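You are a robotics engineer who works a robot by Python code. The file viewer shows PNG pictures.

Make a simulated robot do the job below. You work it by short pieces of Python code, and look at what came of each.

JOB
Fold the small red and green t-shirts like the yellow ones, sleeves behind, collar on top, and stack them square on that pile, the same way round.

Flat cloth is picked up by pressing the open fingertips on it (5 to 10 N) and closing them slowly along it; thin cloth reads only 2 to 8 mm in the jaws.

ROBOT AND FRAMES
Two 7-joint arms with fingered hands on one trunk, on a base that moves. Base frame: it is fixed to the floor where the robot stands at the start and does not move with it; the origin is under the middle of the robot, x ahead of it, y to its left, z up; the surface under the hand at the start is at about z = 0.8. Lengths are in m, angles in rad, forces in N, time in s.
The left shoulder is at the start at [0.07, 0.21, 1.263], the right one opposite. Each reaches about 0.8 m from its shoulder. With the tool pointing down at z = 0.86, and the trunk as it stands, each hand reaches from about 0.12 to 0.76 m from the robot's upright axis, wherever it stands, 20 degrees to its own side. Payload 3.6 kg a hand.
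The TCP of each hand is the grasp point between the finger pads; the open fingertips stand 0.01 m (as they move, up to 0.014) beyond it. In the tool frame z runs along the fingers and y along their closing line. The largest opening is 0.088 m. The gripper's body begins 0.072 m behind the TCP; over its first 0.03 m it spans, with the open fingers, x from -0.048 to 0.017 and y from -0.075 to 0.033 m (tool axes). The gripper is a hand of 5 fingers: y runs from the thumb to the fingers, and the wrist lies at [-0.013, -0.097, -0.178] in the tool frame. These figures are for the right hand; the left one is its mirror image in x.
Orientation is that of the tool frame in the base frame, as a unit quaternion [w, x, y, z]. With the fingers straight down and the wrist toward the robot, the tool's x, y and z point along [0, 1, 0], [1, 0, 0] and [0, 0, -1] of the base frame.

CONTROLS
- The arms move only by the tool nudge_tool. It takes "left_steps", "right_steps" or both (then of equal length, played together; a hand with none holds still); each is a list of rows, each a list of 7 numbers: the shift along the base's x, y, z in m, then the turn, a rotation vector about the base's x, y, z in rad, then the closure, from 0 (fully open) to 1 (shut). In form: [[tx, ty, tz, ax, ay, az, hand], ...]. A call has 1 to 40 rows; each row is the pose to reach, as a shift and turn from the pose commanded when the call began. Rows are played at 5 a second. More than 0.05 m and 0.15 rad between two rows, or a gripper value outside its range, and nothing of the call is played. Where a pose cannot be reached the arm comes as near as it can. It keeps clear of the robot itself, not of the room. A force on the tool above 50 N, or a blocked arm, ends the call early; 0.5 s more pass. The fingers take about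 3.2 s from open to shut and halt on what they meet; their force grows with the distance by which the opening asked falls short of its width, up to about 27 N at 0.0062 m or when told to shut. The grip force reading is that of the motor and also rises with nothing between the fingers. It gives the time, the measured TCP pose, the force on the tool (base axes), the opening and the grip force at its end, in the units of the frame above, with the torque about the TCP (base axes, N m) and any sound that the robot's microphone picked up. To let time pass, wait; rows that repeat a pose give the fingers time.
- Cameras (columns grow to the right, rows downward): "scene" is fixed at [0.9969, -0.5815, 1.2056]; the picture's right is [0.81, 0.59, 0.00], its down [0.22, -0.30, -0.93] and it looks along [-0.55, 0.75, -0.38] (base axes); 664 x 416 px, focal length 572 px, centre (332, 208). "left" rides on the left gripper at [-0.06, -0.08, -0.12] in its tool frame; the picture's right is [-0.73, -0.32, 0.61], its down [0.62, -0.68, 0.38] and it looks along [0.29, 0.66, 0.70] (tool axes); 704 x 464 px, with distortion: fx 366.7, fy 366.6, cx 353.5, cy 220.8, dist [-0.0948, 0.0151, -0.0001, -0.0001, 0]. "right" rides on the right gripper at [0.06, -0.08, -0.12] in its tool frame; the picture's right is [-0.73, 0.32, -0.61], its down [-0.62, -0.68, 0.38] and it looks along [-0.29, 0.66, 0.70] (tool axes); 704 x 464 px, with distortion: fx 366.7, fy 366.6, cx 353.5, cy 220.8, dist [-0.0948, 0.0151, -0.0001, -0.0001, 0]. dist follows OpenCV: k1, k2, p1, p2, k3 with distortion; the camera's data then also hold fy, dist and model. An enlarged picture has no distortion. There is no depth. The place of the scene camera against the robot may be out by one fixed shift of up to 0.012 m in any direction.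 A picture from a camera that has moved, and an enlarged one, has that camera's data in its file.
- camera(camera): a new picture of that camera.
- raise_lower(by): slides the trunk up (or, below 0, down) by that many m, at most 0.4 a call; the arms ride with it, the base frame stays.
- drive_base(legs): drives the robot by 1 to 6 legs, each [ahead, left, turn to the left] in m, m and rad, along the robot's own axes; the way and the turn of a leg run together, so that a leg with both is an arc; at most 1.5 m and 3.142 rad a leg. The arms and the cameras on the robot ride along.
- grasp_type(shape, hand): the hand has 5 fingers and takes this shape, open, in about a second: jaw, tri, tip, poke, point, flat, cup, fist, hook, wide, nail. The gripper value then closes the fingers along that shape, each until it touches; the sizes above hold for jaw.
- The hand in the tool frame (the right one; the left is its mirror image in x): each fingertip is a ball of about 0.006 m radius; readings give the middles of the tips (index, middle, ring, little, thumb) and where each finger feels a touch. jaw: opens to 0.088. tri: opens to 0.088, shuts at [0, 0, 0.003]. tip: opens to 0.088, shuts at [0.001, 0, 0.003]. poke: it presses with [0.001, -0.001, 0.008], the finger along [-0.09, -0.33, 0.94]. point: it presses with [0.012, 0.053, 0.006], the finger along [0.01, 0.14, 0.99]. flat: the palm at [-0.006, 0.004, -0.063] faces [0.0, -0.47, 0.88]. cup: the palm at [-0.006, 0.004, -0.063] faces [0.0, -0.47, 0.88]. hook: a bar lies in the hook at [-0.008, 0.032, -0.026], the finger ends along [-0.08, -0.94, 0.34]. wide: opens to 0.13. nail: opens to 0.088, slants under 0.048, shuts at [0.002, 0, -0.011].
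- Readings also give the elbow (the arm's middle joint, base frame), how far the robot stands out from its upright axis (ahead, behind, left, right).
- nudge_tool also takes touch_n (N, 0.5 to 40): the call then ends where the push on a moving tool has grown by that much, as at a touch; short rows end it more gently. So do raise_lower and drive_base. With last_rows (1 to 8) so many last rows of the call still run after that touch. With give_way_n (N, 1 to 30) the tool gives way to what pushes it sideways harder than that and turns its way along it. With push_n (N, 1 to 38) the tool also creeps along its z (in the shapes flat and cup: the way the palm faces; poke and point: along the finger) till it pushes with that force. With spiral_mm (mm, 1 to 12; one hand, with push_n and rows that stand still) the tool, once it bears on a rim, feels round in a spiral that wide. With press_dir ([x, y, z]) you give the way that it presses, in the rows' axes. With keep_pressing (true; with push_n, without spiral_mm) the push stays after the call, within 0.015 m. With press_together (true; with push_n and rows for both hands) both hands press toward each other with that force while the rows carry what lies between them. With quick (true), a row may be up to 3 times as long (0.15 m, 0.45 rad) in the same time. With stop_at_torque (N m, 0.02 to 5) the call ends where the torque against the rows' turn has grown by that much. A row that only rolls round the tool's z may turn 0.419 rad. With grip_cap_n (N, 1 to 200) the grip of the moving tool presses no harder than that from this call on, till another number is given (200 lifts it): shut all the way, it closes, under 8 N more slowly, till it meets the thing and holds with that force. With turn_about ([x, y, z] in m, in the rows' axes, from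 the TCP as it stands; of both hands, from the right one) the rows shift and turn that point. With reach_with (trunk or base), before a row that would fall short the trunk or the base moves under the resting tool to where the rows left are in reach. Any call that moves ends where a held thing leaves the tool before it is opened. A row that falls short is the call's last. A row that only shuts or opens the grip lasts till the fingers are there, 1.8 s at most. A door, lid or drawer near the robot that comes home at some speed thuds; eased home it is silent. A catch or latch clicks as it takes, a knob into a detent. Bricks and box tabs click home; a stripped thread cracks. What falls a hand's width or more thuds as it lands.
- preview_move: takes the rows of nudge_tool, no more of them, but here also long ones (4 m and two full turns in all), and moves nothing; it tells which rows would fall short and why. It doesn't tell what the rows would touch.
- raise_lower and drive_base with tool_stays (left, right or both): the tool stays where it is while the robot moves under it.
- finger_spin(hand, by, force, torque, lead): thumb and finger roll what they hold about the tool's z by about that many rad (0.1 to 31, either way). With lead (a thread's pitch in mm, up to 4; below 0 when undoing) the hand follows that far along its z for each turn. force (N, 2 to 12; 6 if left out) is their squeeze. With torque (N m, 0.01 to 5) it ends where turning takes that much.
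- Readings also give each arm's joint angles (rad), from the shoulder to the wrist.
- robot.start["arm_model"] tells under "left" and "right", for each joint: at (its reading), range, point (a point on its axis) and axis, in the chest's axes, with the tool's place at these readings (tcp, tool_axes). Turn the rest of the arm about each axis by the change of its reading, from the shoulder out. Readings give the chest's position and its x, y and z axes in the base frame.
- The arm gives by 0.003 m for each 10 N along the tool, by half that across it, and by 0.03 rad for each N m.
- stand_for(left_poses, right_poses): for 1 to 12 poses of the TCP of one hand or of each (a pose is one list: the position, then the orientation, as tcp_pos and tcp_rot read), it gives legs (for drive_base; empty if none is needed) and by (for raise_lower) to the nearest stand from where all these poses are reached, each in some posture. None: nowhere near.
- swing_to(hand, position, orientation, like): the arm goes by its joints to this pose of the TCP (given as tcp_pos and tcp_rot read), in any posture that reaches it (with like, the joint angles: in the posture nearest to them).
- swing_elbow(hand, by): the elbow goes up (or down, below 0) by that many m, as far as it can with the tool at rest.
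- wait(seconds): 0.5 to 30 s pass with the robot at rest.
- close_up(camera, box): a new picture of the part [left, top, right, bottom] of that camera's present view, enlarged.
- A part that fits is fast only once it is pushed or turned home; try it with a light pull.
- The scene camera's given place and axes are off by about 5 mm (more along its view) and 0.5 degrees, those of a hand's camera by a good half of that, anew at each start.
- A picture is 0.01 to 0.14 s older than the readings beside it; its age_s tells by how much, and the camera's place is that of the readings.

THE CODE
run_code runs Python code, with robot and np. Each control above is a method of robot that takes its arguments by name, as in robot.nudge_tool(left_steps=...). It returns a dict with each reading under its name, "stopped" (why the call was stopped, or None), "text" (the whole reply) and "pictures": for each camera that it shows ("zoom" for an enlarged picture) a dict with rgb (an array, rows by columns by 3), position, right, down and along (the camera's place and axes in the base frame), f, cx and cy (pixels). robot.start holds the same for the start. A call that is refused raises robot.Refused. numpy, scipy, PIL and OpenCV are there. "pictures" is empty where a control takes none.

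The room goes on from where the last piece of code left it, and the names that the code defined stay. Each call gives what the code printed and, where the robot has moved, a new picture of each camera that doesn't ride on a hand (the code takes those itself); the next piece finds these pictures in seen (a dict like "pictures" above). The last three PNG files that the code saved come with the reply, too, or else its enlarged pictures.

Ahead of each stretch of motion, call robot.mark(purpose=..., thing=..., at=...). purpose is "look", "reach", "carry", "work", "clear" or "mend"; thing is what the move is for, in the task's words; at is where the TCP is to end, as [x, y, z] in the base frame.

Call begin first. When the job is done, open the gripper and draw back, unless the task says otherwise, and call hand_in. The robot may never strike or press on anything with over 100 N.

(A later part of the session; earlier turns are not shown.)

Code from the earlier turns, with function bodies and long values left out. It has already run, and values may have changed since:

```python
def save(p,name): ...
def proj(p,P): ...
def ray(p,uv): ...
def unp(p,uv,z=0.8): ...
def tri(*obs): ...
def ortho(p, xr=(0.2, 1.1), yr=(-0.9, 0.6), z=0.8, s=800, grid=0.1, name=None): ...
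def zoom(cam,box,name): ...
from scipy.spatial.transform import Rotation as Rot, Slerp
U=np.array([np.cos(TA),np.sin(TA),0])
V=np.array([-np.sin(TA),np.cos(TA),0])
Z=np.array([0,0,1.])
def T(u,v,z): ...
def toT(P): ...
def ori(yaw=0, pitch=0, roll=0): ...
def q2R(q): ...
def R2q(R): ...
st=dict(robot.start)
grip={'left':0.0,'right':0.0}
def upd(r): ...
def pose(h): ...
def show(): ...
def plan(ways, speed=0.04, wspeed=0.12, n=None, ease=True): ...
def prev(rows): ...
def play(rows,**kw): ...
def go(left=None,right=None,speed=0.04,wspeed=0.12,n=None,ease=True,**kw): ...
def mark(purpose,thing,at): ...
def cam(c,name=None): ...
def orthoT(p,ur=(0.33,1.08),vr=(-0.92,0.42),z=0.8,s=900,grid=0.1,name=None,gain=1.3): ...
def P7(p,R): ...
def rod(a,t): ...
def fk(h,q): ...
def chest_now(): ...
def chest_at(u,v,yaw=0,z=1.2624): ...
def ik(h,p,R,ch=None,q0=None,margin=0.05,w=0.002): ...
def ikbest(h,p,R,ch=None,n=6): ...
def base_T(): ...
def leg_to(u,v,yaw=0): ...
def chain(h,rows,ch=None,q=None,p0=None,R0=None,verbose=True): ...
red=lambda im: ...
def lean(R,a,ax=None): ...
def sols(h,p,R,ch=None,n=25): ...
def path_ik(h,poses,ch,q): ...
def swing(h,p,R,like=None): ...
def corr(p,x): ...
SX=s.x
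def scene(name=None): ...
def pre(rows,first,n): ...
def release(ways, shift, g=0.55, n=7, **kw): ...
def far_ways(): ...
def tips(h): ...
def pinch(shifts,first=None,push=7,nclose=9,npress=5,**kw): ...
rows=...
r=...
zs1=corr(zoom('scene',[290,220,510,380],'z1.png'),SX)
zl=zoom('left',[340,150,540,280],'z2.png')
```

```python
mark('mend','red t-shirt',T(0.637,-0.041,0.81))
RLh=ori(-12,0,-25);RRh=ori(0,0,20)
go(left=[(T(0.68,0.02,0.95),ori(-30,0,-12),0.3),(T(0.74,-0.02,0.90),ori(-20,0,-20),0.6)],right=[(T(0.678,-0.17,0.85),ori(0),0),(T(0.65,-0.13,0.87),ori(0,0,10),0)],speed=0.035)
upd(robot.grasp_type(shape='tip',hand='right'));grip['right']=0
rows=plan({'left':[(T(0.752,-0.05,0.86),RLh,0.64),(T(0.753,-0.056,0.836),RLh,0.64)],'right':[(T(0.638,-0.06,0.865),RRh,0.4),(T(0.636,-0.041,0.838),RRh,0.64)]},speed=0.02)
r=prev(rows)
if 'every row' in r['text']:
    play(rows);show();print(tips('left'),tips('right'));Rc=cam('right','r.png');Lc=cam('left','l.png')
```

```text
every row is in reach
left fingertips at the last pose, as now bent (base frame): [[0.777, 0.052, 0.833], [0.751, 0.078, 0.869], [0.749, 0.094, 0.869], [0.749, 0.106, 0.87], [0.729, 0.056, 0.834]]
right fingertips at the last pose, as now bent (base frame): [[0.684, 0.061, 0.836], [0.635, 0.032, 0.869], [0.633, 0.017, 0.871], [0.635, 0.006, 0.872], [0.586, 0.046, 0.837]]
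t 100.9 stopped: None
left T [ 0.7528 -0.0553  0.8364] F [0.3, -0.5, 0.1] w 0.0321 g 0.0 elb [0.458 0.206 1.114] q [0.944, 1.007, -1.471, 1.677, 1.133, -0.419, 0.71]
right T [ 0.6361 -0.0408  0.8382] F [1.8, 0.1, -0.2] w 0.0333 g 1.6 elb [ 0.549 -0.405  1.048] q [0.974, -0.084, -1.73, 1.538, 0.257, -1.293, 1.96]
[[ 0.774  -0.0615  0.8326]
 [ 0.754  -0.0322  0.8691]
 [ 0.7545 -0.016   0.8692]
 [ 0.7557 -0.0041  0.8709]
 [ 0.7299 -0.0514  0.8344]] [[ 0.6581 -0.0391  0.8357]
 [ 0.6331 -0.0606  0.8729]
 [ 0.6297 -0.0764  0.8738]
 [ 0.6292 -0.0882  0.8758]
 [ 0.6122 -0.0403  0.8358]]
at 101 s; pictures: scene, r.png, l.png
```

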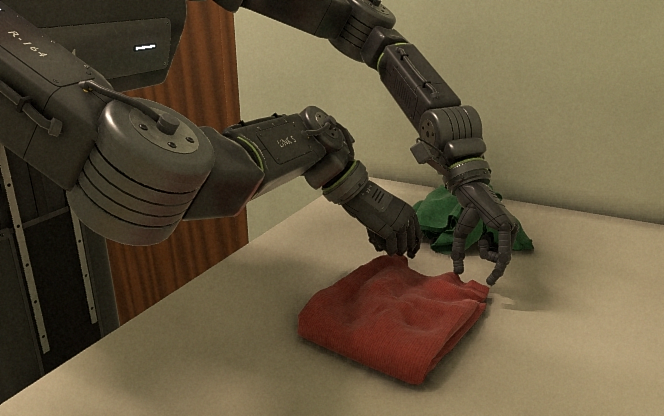

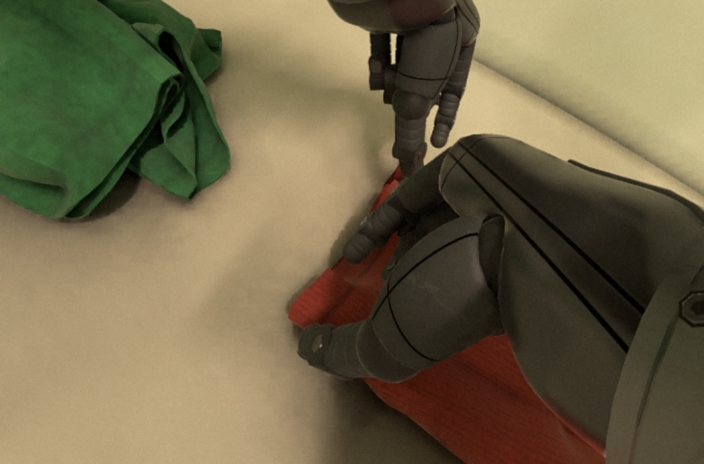

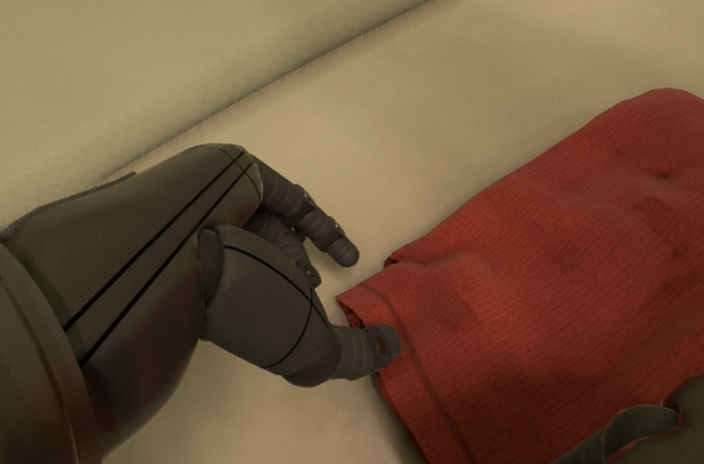

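```python
mark('mend','red t-shirt',T(0.645,-0.045,0.81))
r=pinch({'left':T(-0.008,0.001,0),'right':T(0.008,-0.001,0)},first={'left':T(0,-0.002,-0.023),'right':T(0.001,-0.001,-0.025)},press_dir=[0,0,-1],nclose=8,push=5)
show();pl0=toT(pose('left')[0]);pr0=toT(pose('right')[0])
if min(st['left_width'],st['right_width'])>0.002:
    go(left=[(T(*(pl0+[-0.002,-0.02,0.05])),None,1)],right=[(T(*(pr0+[-0.002,-0.02,0.05])),None,1)],speed=0.02);show()
zoom('scene',[290,200,510,380],'z1.png');Rc=cam('right','r.png');Lc=cam('left','l.png')
```

```text
t 104.5 stopped: None
left T [ 0.7453 -0.0567  0.8109] F [1.9, 0.3, 6.3] w 0.0057 g 27.1 elb [0.456 0.201 1.101] q [0.885, 0.981, -1.47, 1.634, 1.094, -0.367, 0.712]
right T [ 0.6441 -0.0428  0.8104] F [-0.3, -0.4, 6.0] w 0.0084 g 27.0 elb [ 0.54  -0.403  1.037] q [0.929, -0.089, -1.744, 1.442, 0.213, -1.208, 1.953]
t 106.1 stopped: None
left T [ 0.7435 -0.0768  0.8588] F [-0.4, -0.1, 0.2] w 0.0048 g 26.5 elb [0.454 0.207 1.113] q [0.915, 1.012, -1.396, 1.785, 1.002, -0.513, 0.85]
right T [ 0.6431 -0.0633  0.8581] F [1.5, 0.5, -1.4] w 0.0078 g 27.1 elb [ 0.55  -0.43   1.046] q [0.962, 0.0, -1.655, 1.648, 0.251, -1.339, 1.89]
(416, 664, 3)
at 106 s; pictures: scene, z1.png, r.png, l.png
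```

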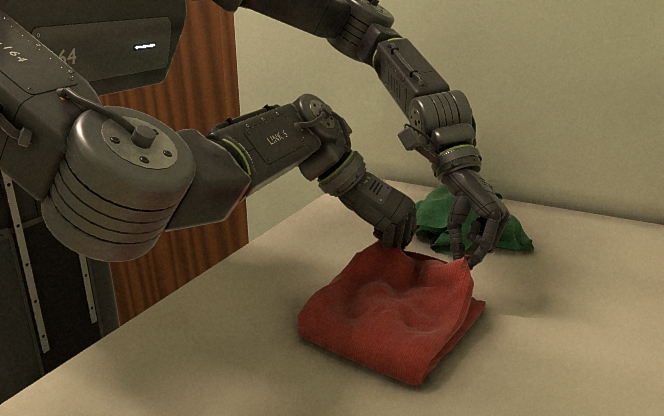

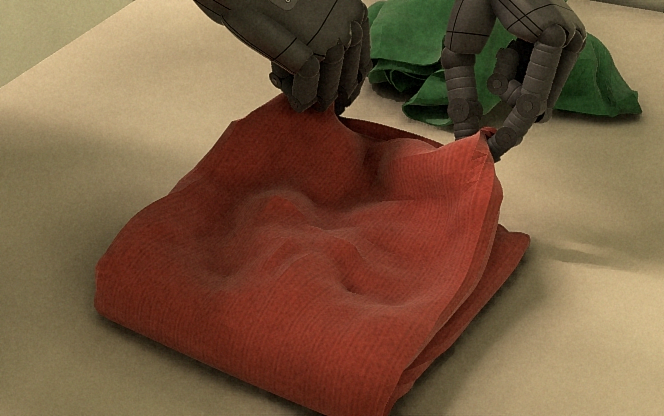

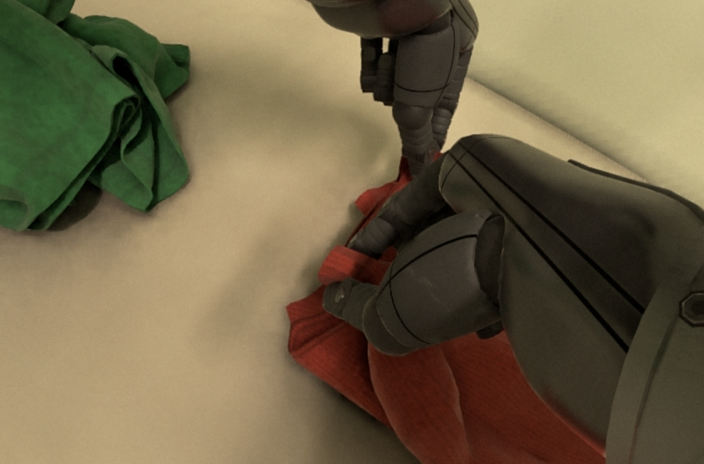

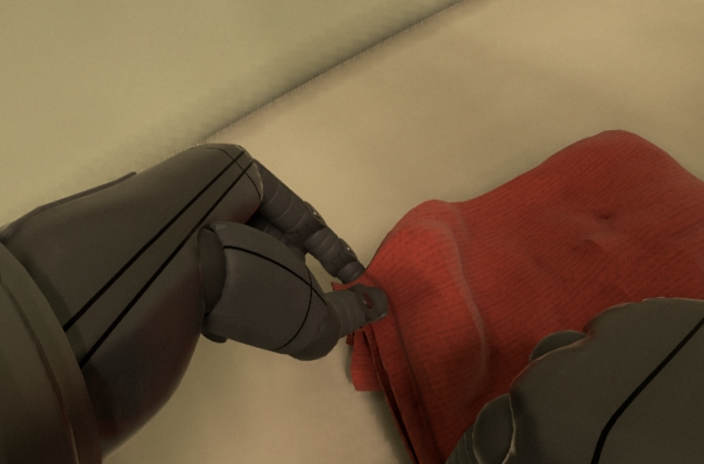

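```python
dd=[(-0.085,0.115),(-0.175,0.172),(-0.115,0.125),(-0.058,0.06),(-0.031,0.018)]
wl=[(T(*(pl0+[0.12*dv+0.002,dv,dz])),None,1) for dv,dz in dd];wr=[(T(*(pr0+[0.12*dv-0.003,dv,dz])),None,1) for dv,dz in dd]
rows=plan({'left':wl,'right':wr},speed=0.025);r=prev(rows)
if 'every row' in r['text']:
    mark('mend','red t-shirt',wl[-1][0]);play(rows);show()
    zs=corr(zoom('scene',[280,230,500,400],'z1.png'),SX);Rc=cam('right','r.png');Lc=cam('left','l.png')
```

```text
every row is in reach
left fingertips at the last pose, as now bent (base frame): [[0.754, 0.02, 0.827], [0.747, 0.05, 0.87], [0.747, 0.065, 0.869], [0.746, 0.076, 0.869], [0.741, 0.019, 0.828]]
right fingertips at the last pose, as now bent (base frame): [[0.649, 0.023, 0.826], [0.643, -0.004, 0.872], [0.643, -0.019, 0.872], [0.643, -0.029, 0.873], [0.637, 0.02, 0.828]]
t 111.0 stopped: None
left T [ 0.743  -0.0875  0.8286] F [-0.3, -0.5, 0.1] w 0.0048 g 27.2 elb [0.461 0.196 1.098] q [0.876, 0.953, -1.422, 1.716, 0.925, -0.463, 0.89]
right T [ 0.6373 -0.0739  0.828 ] F [1.5, 0.0, -0.5] w 0.0078 g 26.7 elb [ 0.573 -0.423  1.085] q [1.133, -0.026, -1.922, 1.623, 0.332, -1.225, 2.157]
(416, 664, 3)
at 111 s; pictures: scene, z1.png, r.png, l.png
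```

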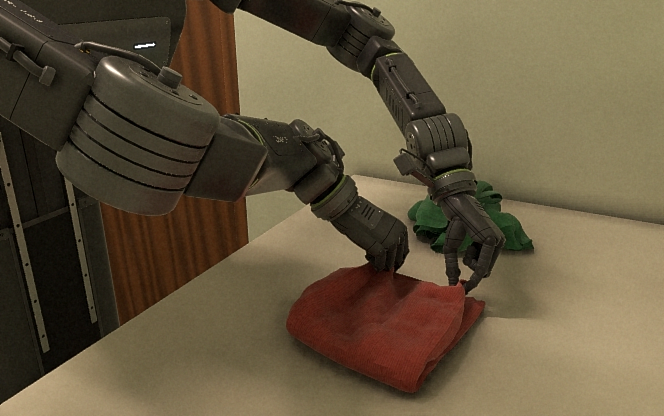

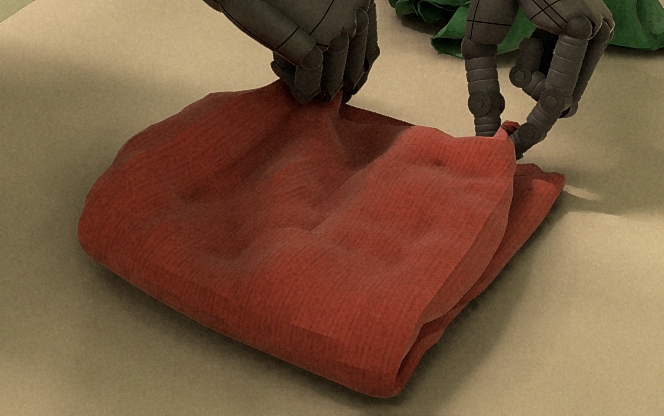

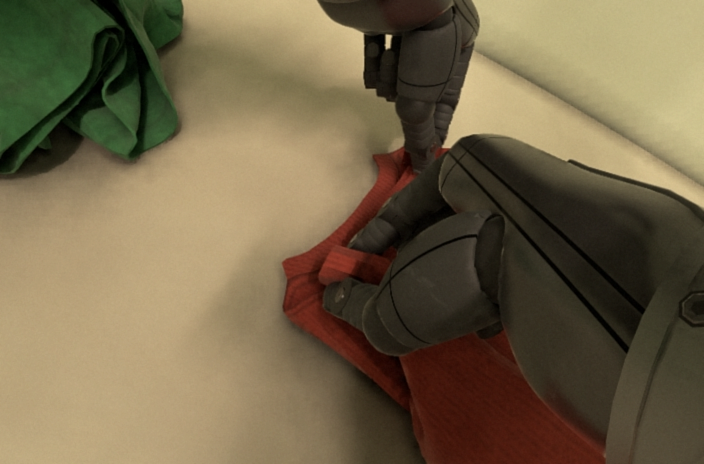

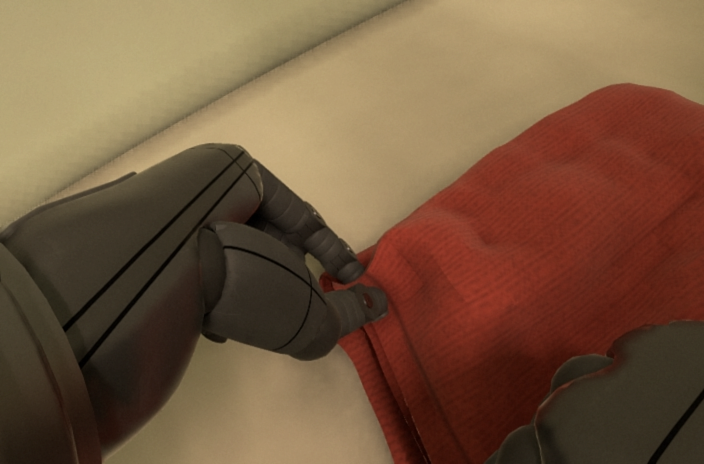

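```python
rows=release({'left':[(T(0.752,-0.085,0.86),None,0.65),(T(0.70,0.0,0.95),ori(-30,0,-10),0.3),(T(0.58,0.03,1.0),ori(-55),0.0)],'right':[(T(0.628,-0.075,0.86),None,0.7),(T(0.65,-0.13,0.88),ori(-3,0,10),0.3),(T(0.672,-0.17,0.875),ori(-7),0)]},{'left':T(0.009,0.0,0.001),'right':T(-0.009,0.0,0.001)},g=0.7,n=5,speed=0.03)
r=prev(rows)
if 'every row' in r['text']:
    mark('clear','red t-shirt',T(0.672,-0.17,0.875));play(rows);upd(robot.grasp_type(shape='jaw',hand='right'));grip['right']=0;show()
    zs=corr(zoom('scene',[280,230,500,400],'z1.png'),SX);Lc=cam('left','l.png');zl=zoom('left',[330,20,600,260],'z2.png')
    orthoT(zl,z=0.815,ur=(0.55,0.82),vr=(-0.32,0.0),s=2500,name='ol.png',grid=0.02,gain=1.6);
```

```text
every row is in reach
left fingertips at the last pose, as now bent (base frame): [[0.573, 0.11, 0.998], [0.573, 0.121, 1.049], [0.583, 0.131, 1.055], [0.589, 0.14, 1.059], [0.563, 0.118, 0.998]]
right fingertips at the last pose, as now bent (base frame): [[0.698, -0.068, 0.873], [0.688, -0.077, 0.925], [0.686, -0.091, 0.93], [0.685, -0.101, 0.934], [0.686, -0.07, 0.875]]
t 116.7 stopped: None
left T [0.58   0.0296 1.    ] F [-0.1, 0.5, 0.0] w 0.0822 g 0.0 elb [0.291 0.27  1.234] q [1.18, 1.717, -1.386, 2.372, 1.71, -0.777, -0.412]
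right T [ 0.6715 -0.1696  0.8753] F [0.2, 0.3, -0.1] w 0.0804 g 0.1 elb [ 0.605 -0.428  1.194] q [1.522, -0.019, -2.077, 1.751, 0.805, -1.388, 2.15]
(416, 664, 3)
(461, 704, 3)
at 117 s; pictures: scene, l.png, z2.png, ol.png
```

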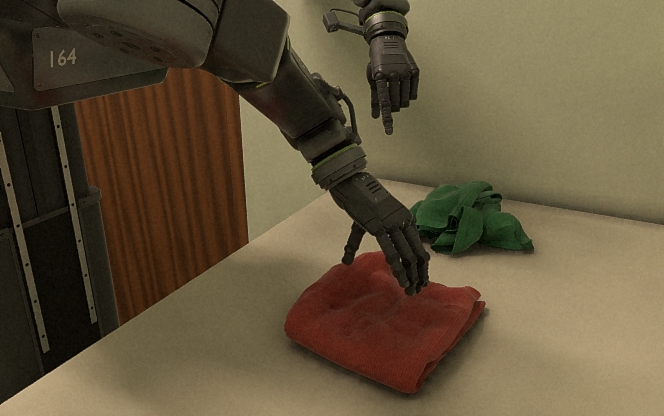

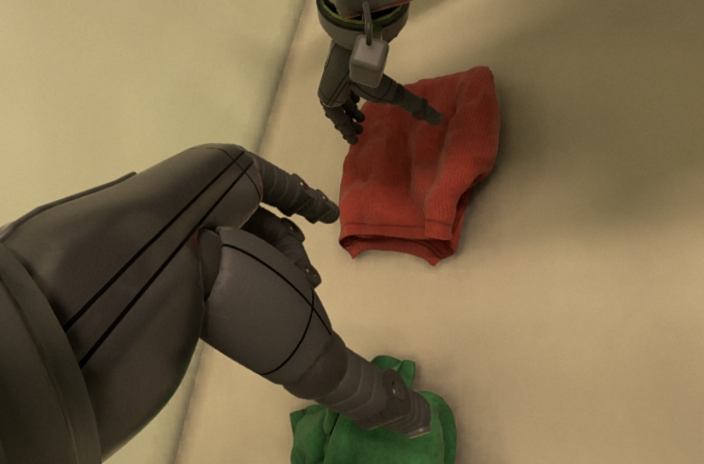

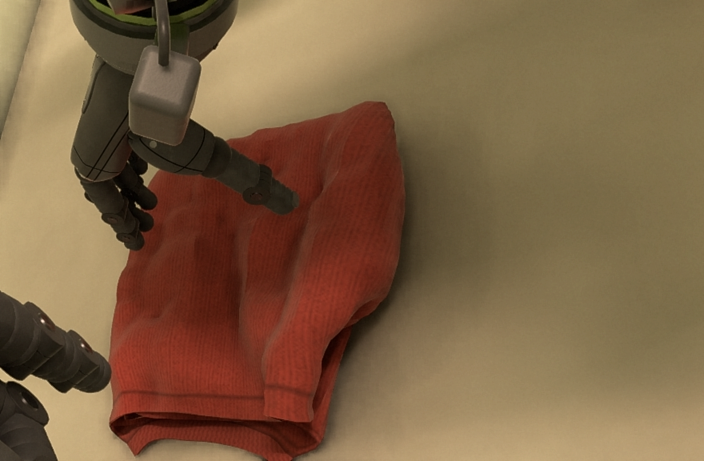

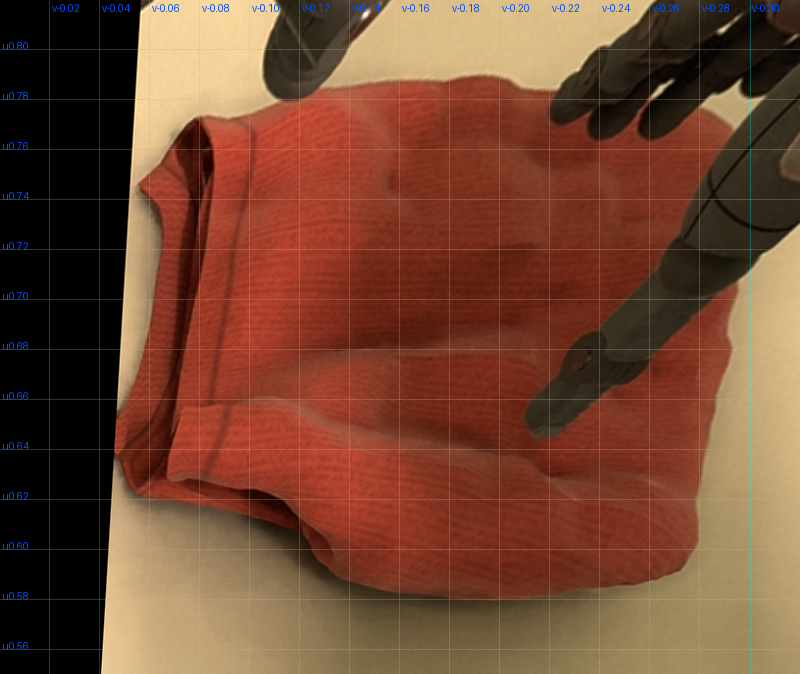

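```python
w=[(T(0.682,-0.168,0.84),ori(-5),0),(T(0.682,-0.168,0.8215),ori(-5),0)]
rows=plan({'right':w},speed=0.015);mark('reach','red t-shirt',w[-1][0]);play(rows);show()
w=[(T(0.62,-0.23,0.8215),ori(35),0),(T(0.54,-0.28,0.8215),ori(75),0),(T(0.49,-0.30,0.8215),ori(90),0),(T(0.44,-0.30,0.8215),ori(90),0)]
rows=plan({'right':w},speed=0.02,wspeed=0.09);r=prev(rows);print(len(rows['right']));chain('right',rows['right']);
```

```text
t 118.6 stopped: None
left T [0.5798 0.0295 1.0001] F [0.2, 0.4, -0.1] w 0.0822 g 0.0 elb [0.291 0.27  1.234] q [1.18, 1.717, -1.386, 2.37, 1.71, -0.775, -0.412]
right T [ 0.6826 -0.168   0.822 ] F [-0.1, 0.0, 1.4] w 0.0825 g 0.1 elb [ 0.597 -0.429  1.143] q [1.354, -0.017, -2.079, 1.599, 0.667, -1.33, 2.061]
every row is in reach
right fingertips at the last pose, as now bent (base frame): [[0.467, -0.185, 0.819], [0.481, -0.182, 0.818], [0.494, -0.18, 0.821], [0.507, -0.18, 0.837], [0.486, -0.282, 0.82]]
26
right maxerr 0.0000 q [ 1.4724  0.5546 -2.5423  2.3767 -0.0161 -0.5487  1.0712] elb [ 0.5644 -0.6039  1.1734] elb v range -0.6041282027008709 -0.42923839108578643
at 119 s; pictures: scene
```

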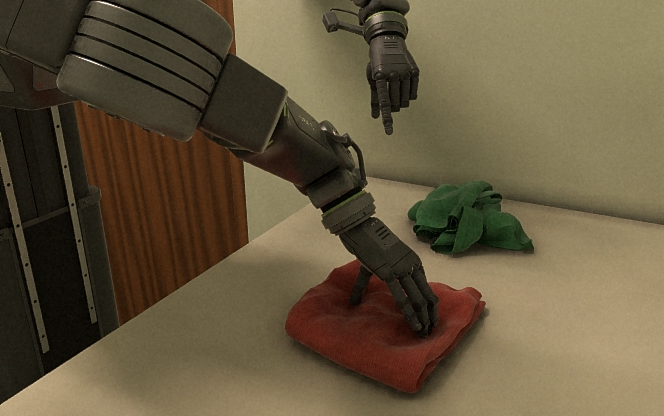

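```python
w=[(T(0.681,-0.169,0.8195),ori(-5),0),(T(0.62,-0.23,0.8195),ori(35),0),(T(0.545,-0.28,0.8195),ori(75),0),(T(0.50,-0.30,0.8195),ori(90),0)]
rows=plan({'right':w},speed=0.02,wspeed=0.09);mark('carry','red t-shirt',T(0.44,-0.30,0.82));play(rows);show()
S=scene();Lc=cam('left','l.png');Rc=cam('right','r.png')
orthoT(S,z=0.815,ur=(0.3,0.7),vr=(-0.5,-0.1),s=2000,name='os.png',grid=0.02,gain=1.6);
```

```text
t 123.8 stopped: None
left T [0.5803 0.03   1.0004] F [0.3, -0.2, 0.1] w 0.0822 g 0.1 elb [0.291 0.27  1.234] q [1.18, 1.717, -1.388, 2.367, 1.716, -0.775, -0.419]
right T [ 0.4998 -0.3003  0.8199] F [1.5, 0.7, 2.7] w 0.0798 g 0.2 elb [ 0.567 -0.608  1.194] q [1.548, 0.565, -2.498, 2.239, 0.178, -0.356, 0.937]
at 124 s; pictures: scene, l.png, r.png, os.png
```

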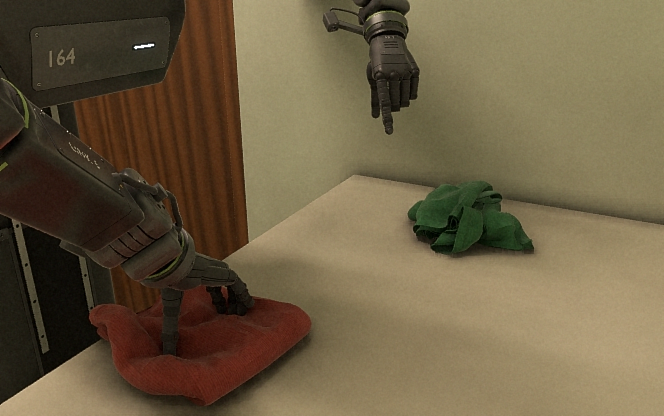

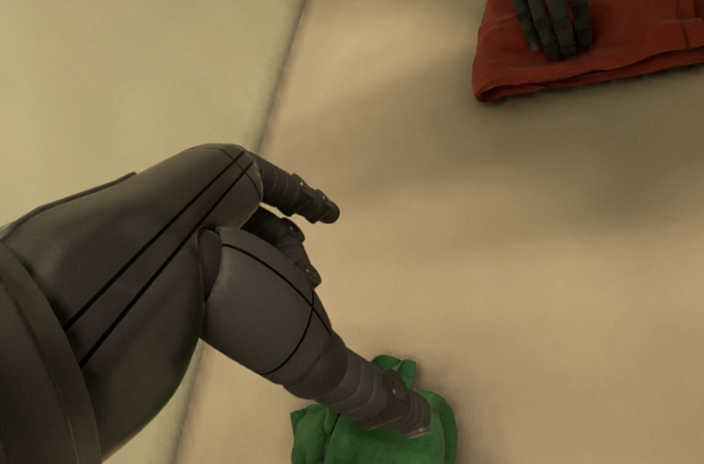

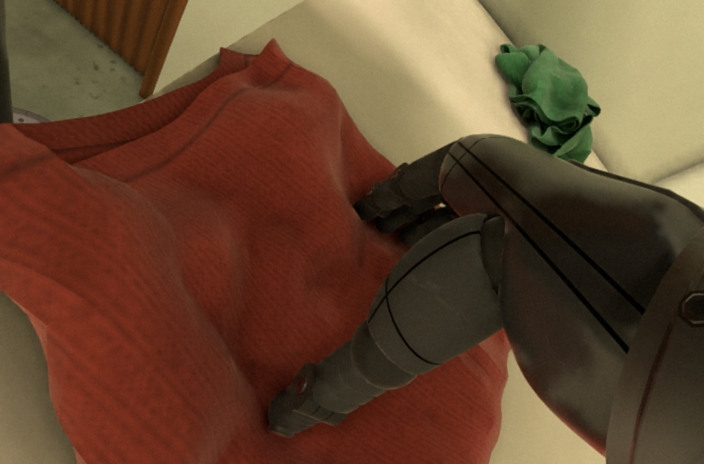

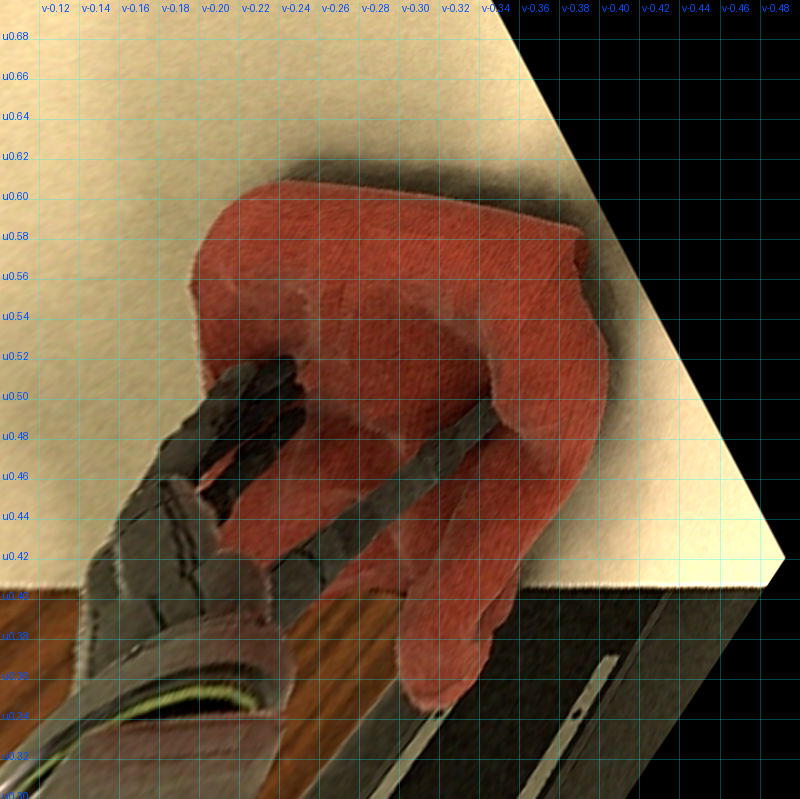

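```python
print(toT(unp(Rc,[(220,47)],0.806)))
w=[(T(0.443,-0.30,0.8205),ori(90),0)]
rows=plan({'right':w},speed=0.015);mark('carry','red t-shirt',w[-1][0]);play(rows)
w=[(T(0.443,-0.30,0.86),ori(90),0),(T(0.50,-0.36,0.92),ori(60),0)]
rows=plan({'right':w},speed=0.03);r=prev(rows);mark('clear','red t-shirt',w[-1][0]);play(rows);show()
S=scene();Rc=cam('right','r.png');zs=corr(zoom('scene',[20,270,290,416],'z1.png'),SX)
orthoT(S,z=0.812,ur=(0.3,0.7),vr=(-0.5,-0.1),s=2000,name='os.png',grid=0.02,gain=1.6);
```

```text
[[ 0.3871 -0.2211  0.806 ]]
right hand would fall short: row 3, 4, 5, 6, 7, 8 (row 3: joint 4 at its end (1 is at the shoulder); short by 0.004 m and 0.017 rad; the last pose is in reach with the trunk moved by 0.1 m; with reach_with the robot looks for a place from which the rows are in reach)
right fingertips at the last pose, as now bent (base frame): [[0.557, -0.244, 0.914], [0.575, -0.24, 0.914], [0.588, -0.244, 0.918], [0.599, -0.252, 0.934], [0.528, -0.33, 0.918]]
t 127.0 stopped: None
left T [0.5802 0.0297 1.0006] F [0.1, -0.3, 0.0] w 0.0822 g 0.0 elb [0.291 0.27  1.234] q [1.18, 1.717, -1.386, 2.367, 1.716, -0.777, -0.419]
right T [ 0.4445 -0.3003  0.8663] F [0.2, -0.3, -0.5] w 0.0849 g 0.0 elb [ 0.528 -0.655  1.16 ] q [1.382, 0.764, -2.285, 2.513, 0.37, -0.682, 0.667]
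(416, 664, 3)
at 127 s; pictures: scene, r.png, z1.png, os.png
```

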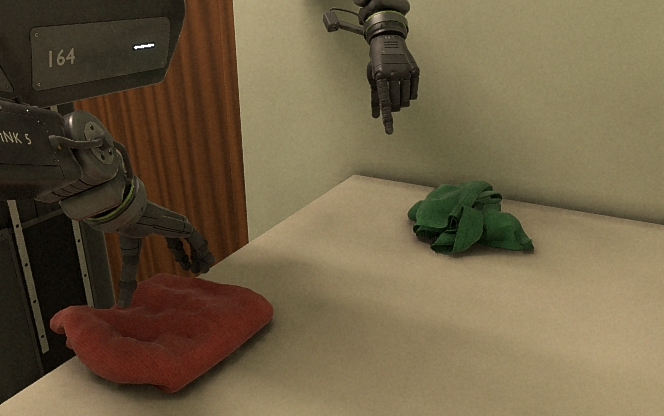

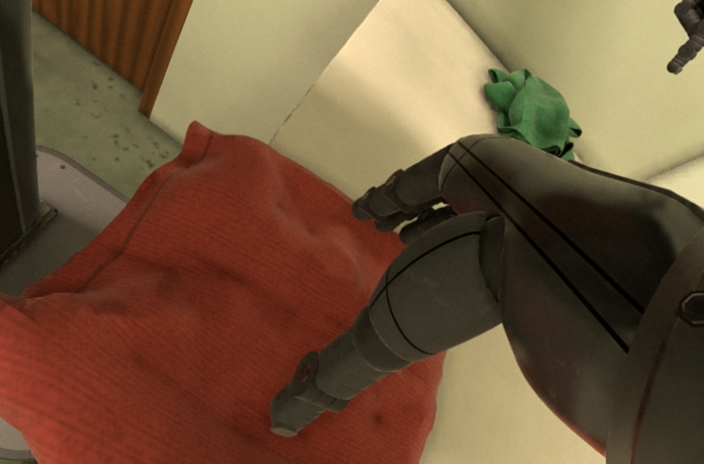

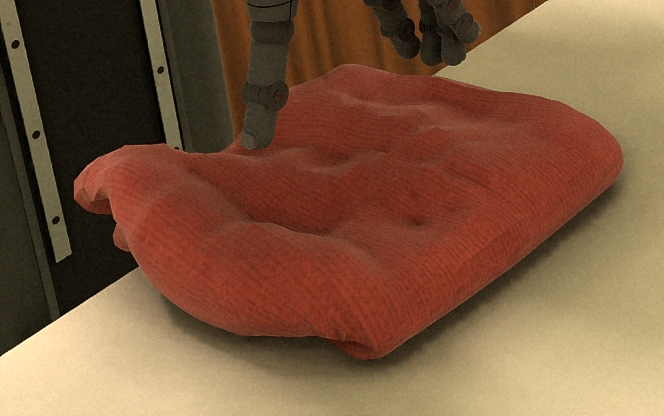

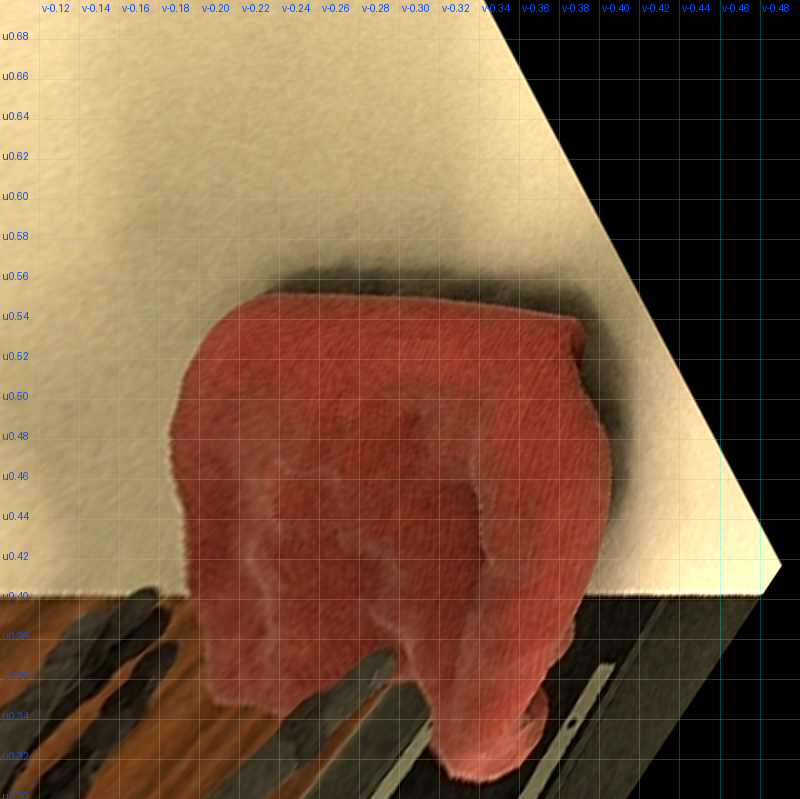

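```python
PC=T(0.582,-0.688,0);PA=np.radians(10.5)
PU=U*np.cos(PA)+V*np.sin(PA);PV=-U*np.sin(PA)+V*np.cos(PA)
def Pp(a,b,z): return PC+PU*a+PV*b+Z*z
RgL=ori(-38,75);RgR=ori(10,75)
def Rc_(R,a,yaw=0): return Rot.from_euler('z',np.radians(yaw))*lean(R,a)
def campos(h,p,R): return toT(p+R.apply([-0.06 if h=='left' else 0.06,-0.08,-0.12]))
def wrist(h,p,R): return toT(p+R.apply([0.013 if h=='left' else -0.013,-0.097,-0.178]))
print(campos('left',T(0.368,-0.232,0.81),RgL),campos('right',T(0.368,-0.358,0.81),RgR),wrist('left',T(0.368,-0.232,0.81),RgL),wrist('right',T(0.368,-0.358,0.81),RgR))
for bu,cz in ((-0.12,1.22),(-0.15,1.15),(-0.2,1.15),(-0.2,1.1)):
    ch=chest_at(bu,-0.27,0,cz);print(bu,cz)
    ql=path_ik('left',[(T(0.30,-0.20,0.81),RgL),(T(0.368,-0.232,0.81),RgL),(T(0.43,-0.232,0.95),Rc_(RgL,35)),(T(0.47,-0.232,1.10),Rc_(RgL,60))],ch,[0,0.3,0,1.5,0,-1,0])
    qr=path_ik('right',[(T(0.30,-0.37,0.81),RgR),(T(0.368,-0.358,0.81),RgR),(T(0.43,-0.358,0.95),Rc_(RgR,35)),(T(0.47,-0.358,1.10),Rc_(RgR,60))],ch,[0,0.3,0,1.5,0,-1,0])
```

```text
[ 0.2234 -0.1952  0.7638] [ 0.223  -0.3226  0.7638] [ 0.2207 -0.1004  0.7624] [ 0.1762 -0.405   0.7624]
-0.12 1.22
left [ 0.3  -0.2   0.81] err 0.0000 marg 0.51 [-0.16  0.32 -0.47  1.36 -0.06  0.9   0.28] [-0.07  0.02  0.92]
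left [ 0.368 -0.232  0.81 ] err 0.0000 marg 0.53 [ 0.06  0.21 -0.51  1.14 -0.08  0.89  0.3 ] [-0.01 -0.01  0.92]
left [ 0.43  -0.232  0.95 ] err 0.0000 marg 0.66 [ 0.3   0.51 -0.64  1.85  0.29 -0.32  0.66] [0.05 0.08 0.96]
left [ 0.47  -0.232  1.1  ] err 0.0000 marg 0.35 [ 0.85  0.49 -0.63  1.83  0.83 -1.06  0.79] [0.17 0.07 1.05]
right [ 0.3  -0.37  0.81] err 0.0000 marg 0.41 [-0.35  0.01 -0.21  1.43  0.    0.86 -0.07] [-0.13 -0.48  0.92]
right [ 0.368 -0.358  0.81 ] err 0.0000 marg 0.37 [-0.14 -0.03 -0.21  1.26  0.    0.83 -0.07] [-0.07 -0.46  0.91]
right [ 0.43  -0.358  0.95 ] err 0.0000 marg 0.25 [-0.01 -0.16 -0.14  2.02 -0.02 -0.68 -0.04] [-0.03 -0.43  0.92]
right [ 0.47  -0.358  1.1  ] err 0.0432 marg 0.03 [ 0.53 -0.37 -0.01  1.95 -0.18 -1.38 -0.06] [ 0.12 -0.37  0.99]
-0.15 1.15
left [ 0.3  -0.2   0.81] err 0.0000 marg 0.75 [-0.14  0.4  -0.47  1.62 -0.01  0.66  0.31] [-0.1   0.05  0.86]
left [ 0.368 -0.232  0.81 ] err 0.0000 marg 0.69 [ 0.08  0.29 -0.53  1.4  -0.03  0.64  0.34] [-0.03  0.01  0.85]
left [ 0.43  -0.232  0.95 ] err 0.0000 marg 0.63 [ 0.48  0.52 -0.64  1.88  0.42 -0.48  0.66] [0.06 0.08 0.92]
left [ 0.47  -0.232  1.1  ] err 0.0000 marg 0.26 [ 1.05  0.43 -0.62  1.67  0.92 -1.16  0.75] [0.18 0.05 1.03]
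right [ 0.3  -0.37  0.81] err 0.0000 marg 0.42 [-0.36  0.01 -0.21  1.71  0.01  0.6  -0.07] [-0.16 -0.48  0.85]
right [ 0.368 -0.358  0.81 ] err 0.0000 marg 0.37 [-0.14 -0.03 -0.21  1.53  0.01  0.56 -0.07] [-0.1  -0.47  0.84]
right [ 0.43  -0.358  0.95 ] err 0.0000 marg 0.21 [ 0.19 -0.19 -0.13  2.05 -0.04 -0.91 -0.03] [ 0.   -0.42  0.86]
right [ 0.47  -0.358  1.1  ] err 0.0589 marg 0.03 [ 0.75 -0.37  0.04  1.8  -0.19 -1.38 -0.04] [ 0.13 -0.37  0.96]
-0.2 1.15
left [ 0.3  -0.2   0.81] err 0.0000 marg 0.75 [ 0.01  0.36 -0.49  1.47 -0.02  0.67  0.37] [-0.1   0.04  0.86]
left [ 0.368 -0.232  0.81 ] err 0.0000 marg 0.64 [ 0.24  0.24 -0.54  1.2  -0.04  0.69  0.4 ] [-0.04 -0.    0.86]
left [ 0.43  -0.232  0.95 ] err 0.0000 marg 0.85 [ 0.68  0.53 -0.79  1.67  0.46 -0.36  0.73] [0.06 0.08 0.95]
left [ 0.47  -0.232  1.1  ] err 0.0000 marg 0.44 [ 1.22  0.44 -0.8   1.41  1.07 -0.98  0.67] [0.14 0.05 1.07]
right [ 0.3  -0.37  0.81] err 0.0000 marg 0.40 [-0.2   0.   -0.2   1.59  0.01  0.57 -0.05] [-0.17 -0.47  0.84]
right [ 0.368 -0.358  0.81 ] err 0.0000 marg 0.36 [ 0.02 -0.04 -0.19  1.36  0.01  0.57 -0.05] [-0.1  -0.46  0.84]
right [ 0.43  -0.358  0.95 ] err 0.0000 marg 0.24 [ 0.33 -0.16 -0.11  1.85 -0.02 -0.85  0.  ] [-0.01 -0.43  0.87]
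right [ 0.47  -0.358  1.1  ] err 0.0361 marg 0.03 [ 0.97 -0.37  0.16  1.5  -0.21 -1.38 -0.07] [ 0.12 -0.37  1.01]
-0.2 1.1
left [ 0.3  -0.2   0.81] err 0.0000 marg 0.83 [-0.    0.43 -0.48  1.68  0.03  0.5   0.37] [-0.11  0.06  0.82]
left [ 0.368 -0.232  0.81 ] err 0.0000 marg 0.71 [ 0.23  0.31 -0.55  1.42  0.01  0.52  0.4 ] [-0.04  0.02  0.82]
left [ 0.43  -0.232  0.95 ] err 0.0000 marg 0.77 [ 0.73  0.52 -0.73  1.74  0.55 -0.5   0.68] [0.07 0.08 0.91]
left [ 0.47  -0.232  1.1  ] err 0.0000 marg 0.31 [ 1.29  0.38 -0.71  1.36  1.06 -1.1   0.65] [0.15 0.04 1.04]
right [ 0.3  -0.37  0.81] err 0.0000 marg 0.40 [-0.24  0.   -0.2   1.79  0.01  0.4  -0.05] [-0.18 -0.47  0.8 ]
right [ 0.368 -0.358  0.81 ] err 0.0000 marg 0.36 [-0.02 -0.04 -0.19  1.57  0.01  0.39 -0.05] [-0.11 -0.46  0.79]
right [ 0.43  -0.358  0.95 ] err 0.0000 marg 0.22 [ 0.42 -0.18 -0.1   1.9  -0.04 -1.    0.  ] [ 0.02 -0.42  0.84]
right [ 0.47  -0.358  1.1  ] err 0.0498 marg 0.03 [ 1.08 -0.37  0.18  1.44 -0.23 -1.38 -0.06] [ 0.13 -0.37  0.99]
at 127 s; pictures: none, as the robot has not moved
```

```python
ch=chest_at(-0.10,-0.27,0,1.27)
def jpath(h,q0,q1,ch,n=9):
    for s in np.linspace(0,1,n):
        a,B,J,_=fk(h,np.array(q0)+(np.array(q1)-q0)*s);print('  tcp',np.round(toT(ch[1]@a+ch[0]),2),'elb',np.round(toT(ch[1]@J[3]+ch[0]),2),'wr',np.round(toT(ch[1]@J[5]+ch[0]),2))
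qlg=path_ik('left',[(T(0.26,-0.15,0.85),RgL)],ch,[0,0.3,0,1.5,0,1,0]);jpath('left',st['left_joint angles'],qlg,ch)
qrg=path_ik('right',[(T(0.25,-0.38,0.85),RgR)],ch,[0,0.3,0,1.5,0,1,0]);jpath('right',st['right_joint angles'],qrg,ch)
ql=path_ik('left',[(T(0.368,-0.232,0.81),RgL),(T(0.42,-0.232,0.93),Rc_(RgL,20)),(T(0.47,-0.232,1.06),Rc_(RgL,40))],ch,qlg)
qr=path_ik('right',[(T(0.368,-0.358,0.81),RgR),(T(0.42,-0.358,0.93),Rc_(RgR,20)),(T(0.47,-0.358,1.06),Rc_(RgR,40))],ch,qrg)
for (bu,bv,by,cz) in ((0.15,-0.36,-15,1.30),(0.18,-0.40,-5,1.30),(0.2,-0.36,-20,1.3)):
    ch2=chest_at(bu,bv,by,cz);print(bu,bv,by,cz)
    pp=[(-0.11,1.08,50),(-0.10,1.02,60),(0.0,0.95,80),(0.085,0.86,100)]
    path_ik('left',[(Pp(a,0.063,z),Rc_(RgL,l,10.5)) for a,z,l in pp],ch2,ql)
    path_ik('right',[(Pp(a,-0.063,z),Rc_(RgR,l,10.5)) for a,z,l in pp],ch2,qr)
print(wrist('right',Pp(0.085,-0.063,0.86),Rc_(RgR,100,10.5)),wrist('right',Pp(-0.11,-0.063,1.08),Rc_(RgR,50,10.5)))
```

```text
left [ 0.26 -0.15  0.85] err 0.0000 marg 0.39 [-0.33  0.4  -0.39  1.42 -0.07  1.03  0.3 ] [-0.1   0.05  0.99]
  tcp [0.24 0.01 1.05] elb [-0.05  0.25  1.28] wr [0.2  0.09 1.23]
  tcp [ 0.32 -0.01  1.04] elb [-0.    0.25  1.26] wr [0.23 0.08 1.2 ]
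  tcp [ 0.38 -0.04  1.03] elb [0.03 0.24 1.22] wr [0.26 0.07 1.16]
  tcp [ 0.41 -0.08  1.02] elb [0.05 0.22 1.17] wr [0.28 0.05 1.11]
  tcp [ 0.43 -0.1   1.01] elb [0.05 0.2  1.12] wr [0.28 0.03 1.05]
  tcp [ 0.42 -0.12  0.98] elb [0.04 0.17 1.07] wr [0.27 0.02 0.99]
  tcp [ 0.39 -0.13  0.95] elb [0.   0.13 1.03] wr [0.24 0.01 0.92]
  tcp [ 0.34 -0.14  0.9 ] elb [-0.05  0.09  1.  ] wr [ 0.19 -0.01  0.86]
  tcp [ 0.26 -0.15  0.85] elb [-0.1   0.05  0.99] wr [ 0.11 -0.02  0.8 ]
right [ 0.25 -0.38  0.85] err 0.0000 marg 0.43 [-0.52  0.04 -0.22  1.49  0.01  0.98 -0.08] [-0.16 -0.49  0.99]
  tcp [ 0.11 -0.32  0.91] elb [ 0.2  -0.68  1.21] wr [ 0.12 -0.42  1.09]
  tcp [ 0.11 -0.23  0.94] elb [ 0.19 -0.65  1.15] wr [ 0.13 -0.38  1.08]
  tcp [ 0.13 -0.15  0.98] elb [ 0.18 -0.62  1.1 ] wr [ 0.15 -0.34  1.06]
  tcp [ 0.16 -0.11  1.03] elb [ 0.15 -0.6   1.05] wr [ 0.16 -0.31  1.05]
  tcp [ 0.21 -0.1   1.06] elb [ 0.1  -0.57  1.01] wr [ 0.18 -0.3   1.03]
  tcp [ 0.27 -0.13  1.06] elb [ 0.04 -0.55  0.98] wr [ 0.2  -0.3   0.99]
  tcp [ 0.31 -0.19  1.02] elb [-0.02 -0.53  0.97] wr [ 0.19 -0.33  0.94]
  tcp [ 0.31 -0.28  0.94] elb [-0.09 -0.51  0.97] wr [ 0.15 -0.38  0.87]
  tcp [ 0.25 -0.38  0.85] elb [-0.16 -0.49  0.99] wr [ 0.06 -0.43  0.8 ]
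left [ 0.368 -0.232  0.81 ] err 0.0000 marg 0.31 [ 0.1   0.12 -0.48  0.85 -0.13  1.11  0.27] [ 0.02 -0.04  0.97]
left [ 0.42  -0.232  0.93 ] err 0.0000 marg 0.78 [ 0.07  0.38 -0.56  1.64 -0.01  0.18  0.59] [0.01 0.04 0.98]
left [ 0.47  -0.232  1.06 ] err 0.0000 marg 0.60 [ 0.5   0.56 -0.69  1.91  0.42 -0.54  0.76] [0.12 0.09 1.04]
right [ 0.368 -0.358  0.81 ] err 0.0000 marg 0.36 [-0.08 -0.04 -0.21  0.98  0.01  1.04 -0.07] [-0.03 -0.46  0.96]
right [ 0.42  -0.358  0.93 ] err 0.0000 marg 0.33 [-0.2  -0.07 -0.18  1.8   0.03 -0.01 -0.07] [-0.06 -0.45  0.96]
right [ 0.47  -0.358  1.06 ] err 0.0000 marg 0.19 [ 0.19 -0.21 -0.12  2.07 -0.05 -1.01 -0.04] [ 0.05 -0.41  0.98]
0.15 -0.36 -15 1.3
left [ 0.462 -0.646  1.08 ] err 0.0000 marg 0.03 [ 0.16 -0.25 -1.21  1.9  -0.93 -1.38  1.33] [ 0.3  -0.29  1.02]
left [ 0.472 -0.644  1.02 ] err 0.0000 marg 0.12 [ 0.11 -0.21 -1.12  1.84 -0.8  -1.29  1.43] [ 0.29 -0.27  1.01]
left [ 0.571 -0.626  0.95 ] err 0.0000 marg 0.26 [ 0.25 -0.14 -0.79  1.65 -0.26 -1.13  1.37] [ 0.34 -0.26  1.01]
left [ 0.654 -0.611  0.86 ] err 0.0000 marg 0.26 [ 0.49 -0.14 -0.58  1.07  0.27 -0.9   1.17] [ 0.41 -0.27  1.05]
right [ 0.485 -0.77   1.08 ] err 0.0000 marg 0.03 [-0.08  0.46  0.55  2.15  1.29 -1.38 -0.46] [ 0.13 -0.73  1.03]
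right [ 0.495 -0.768  1.02 ] err 0.0000 marg 0.03 [-0.07  0.48  0.4   2.05  1.15 -1.38 -0.45] [ 0.13 -0.73  1.03]
right [ 0.593 -0.75   0.95 ] err 0.0000 marg 0.03 [ 0.38  0.55 -0.16  1.58  0.91 -1.38 -0.26] [ 0.24 -0.76  1.07]
right [ 0.677 -0.734  0.86 ] err 0.0010 marg 0.20 [ 1.04  0.15 -0.44  0.24  0.74 -1.16 -0.55] [ 0.42 -0.69  1.17]
0.18 -0.4 -5 1.3
left [ 0.462 -0.646  1.08 ] err 0.0000 marg 0.08 [ 0.04 -0.23 -1.34  1.99 -0.95 -1.33  1.26] [ 0.27 -0.29  1.01]
left [ 0.472 -0.644  1.02 ] err 0.0000 marg 0.16 [ 0.   -0.18 -1.25  1.92 -0.8  -1.25  1.36] [ 0.27 -0.28  1.  ]
left [ 0.571 -0.626  0.95 ] err 0.0000 marg 0.25 [ 0.17 -0.15 -0.91  1.72 -0.24 -1.13  1.29] [ 0.33 -0.27  1.01]
left [ 0.654 -0.611  0.86 ] err 0.0000 marg 0.22 [ 0.42 -0.19 -0.68  1.15  0.28 -0.94  1.11] [ 0.4  -0.28  1.04]
right [ 0.485 -0.77   1.08 ] err 0.0000 marg 0.03 [-0.39  0.32  0.88  2.39  1.38 -1.38 -0.46] [ 0.13 -0.72  1.03]
right [ 0.495 -0.768  1.02 ] err 0.0000 marg 0.03 [-0.39  0.35  0.72  2.3   1.2  -1.38 -0.45] [ 0.13 -0.73  1.03]
right [ 0.593 -0.75   0.95 ] err 0.0000 marg 0.03 [-0.    0.63  0.12  1.91  0.92 -1.38 -0.12] [ 0.24 -0.8   1.05]
right [ 0.677 -0.734  0.86 ] err 0.0000 marg 0.03 [ 0.55  0.51 -0.39  1.15  0.83 -1.38 -0.14] [ 0.38 -0.77  1.08]
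0.2 -0.36 -20 1.3
left [ 0.462 -0.646  1.08 ] err 0.0000 marg 0.03 [-0.02 -0.28 -1.24  1.95 -1.13 -1.38  1.31] [ 0.3  -0.29  1.01]
left [ 0.472 -0.644  1.02 ] err 0.0000 marg 0.11 [-0.06 -0.22 -1.14  1.91 -0.99 -1.3   1.43] [ 0.3  -0.27  1.01]
left [ 0.571 -0.626  0.95 ] err 0.0000 marg 0.24 [ 0.06 -0.15 -0.77  1.82 -0.41 -1.18  1.36] [ 0.35 -0.26  1.  ]
left [ 0.654 -0.611  0.86 ] err 0.0000 marg 0.31 [ 0.27 -0.09 -0.52  1.38  0.14 -1.    1.23] [ 0.42 -0.26  1.01]
right [ 0.485 -0.77   1.08 ] err 0.0000 marg 0.03 [-0.14  0.48  0.54  2.21  1.36 -1.38 -0.48] [ 0.13 -0.72  1.03]
right [ 0.495 -0.768  1.02 ] err 0.0000 marg 0.03 [-0.13  0.5   0.39  2.12  1.2  -1.38 -0.47] [ 0.13 -0.72  1.04]
right [ 0.593 -0.75   0.95 ] err 0.0000 marg 0.03 [ 0.33  0.57 -0.22  1.7   0.95 -1.38 -0.23] [ 0.24 -0.77  1.06]
right [ 0.677 -0.734  0.86 ] err 0.0000 marg 0.09 [ 0.81  0.25 -0.55  0.77  0.79 -1.33 -0.35] [ 0.39 -0.72  1.11]
[ 0.6723 -0.7832  1.0571] [ 0.3368 -0.8453  1.1963]
at 127 s; pictures: none, as the robot has not moved
```

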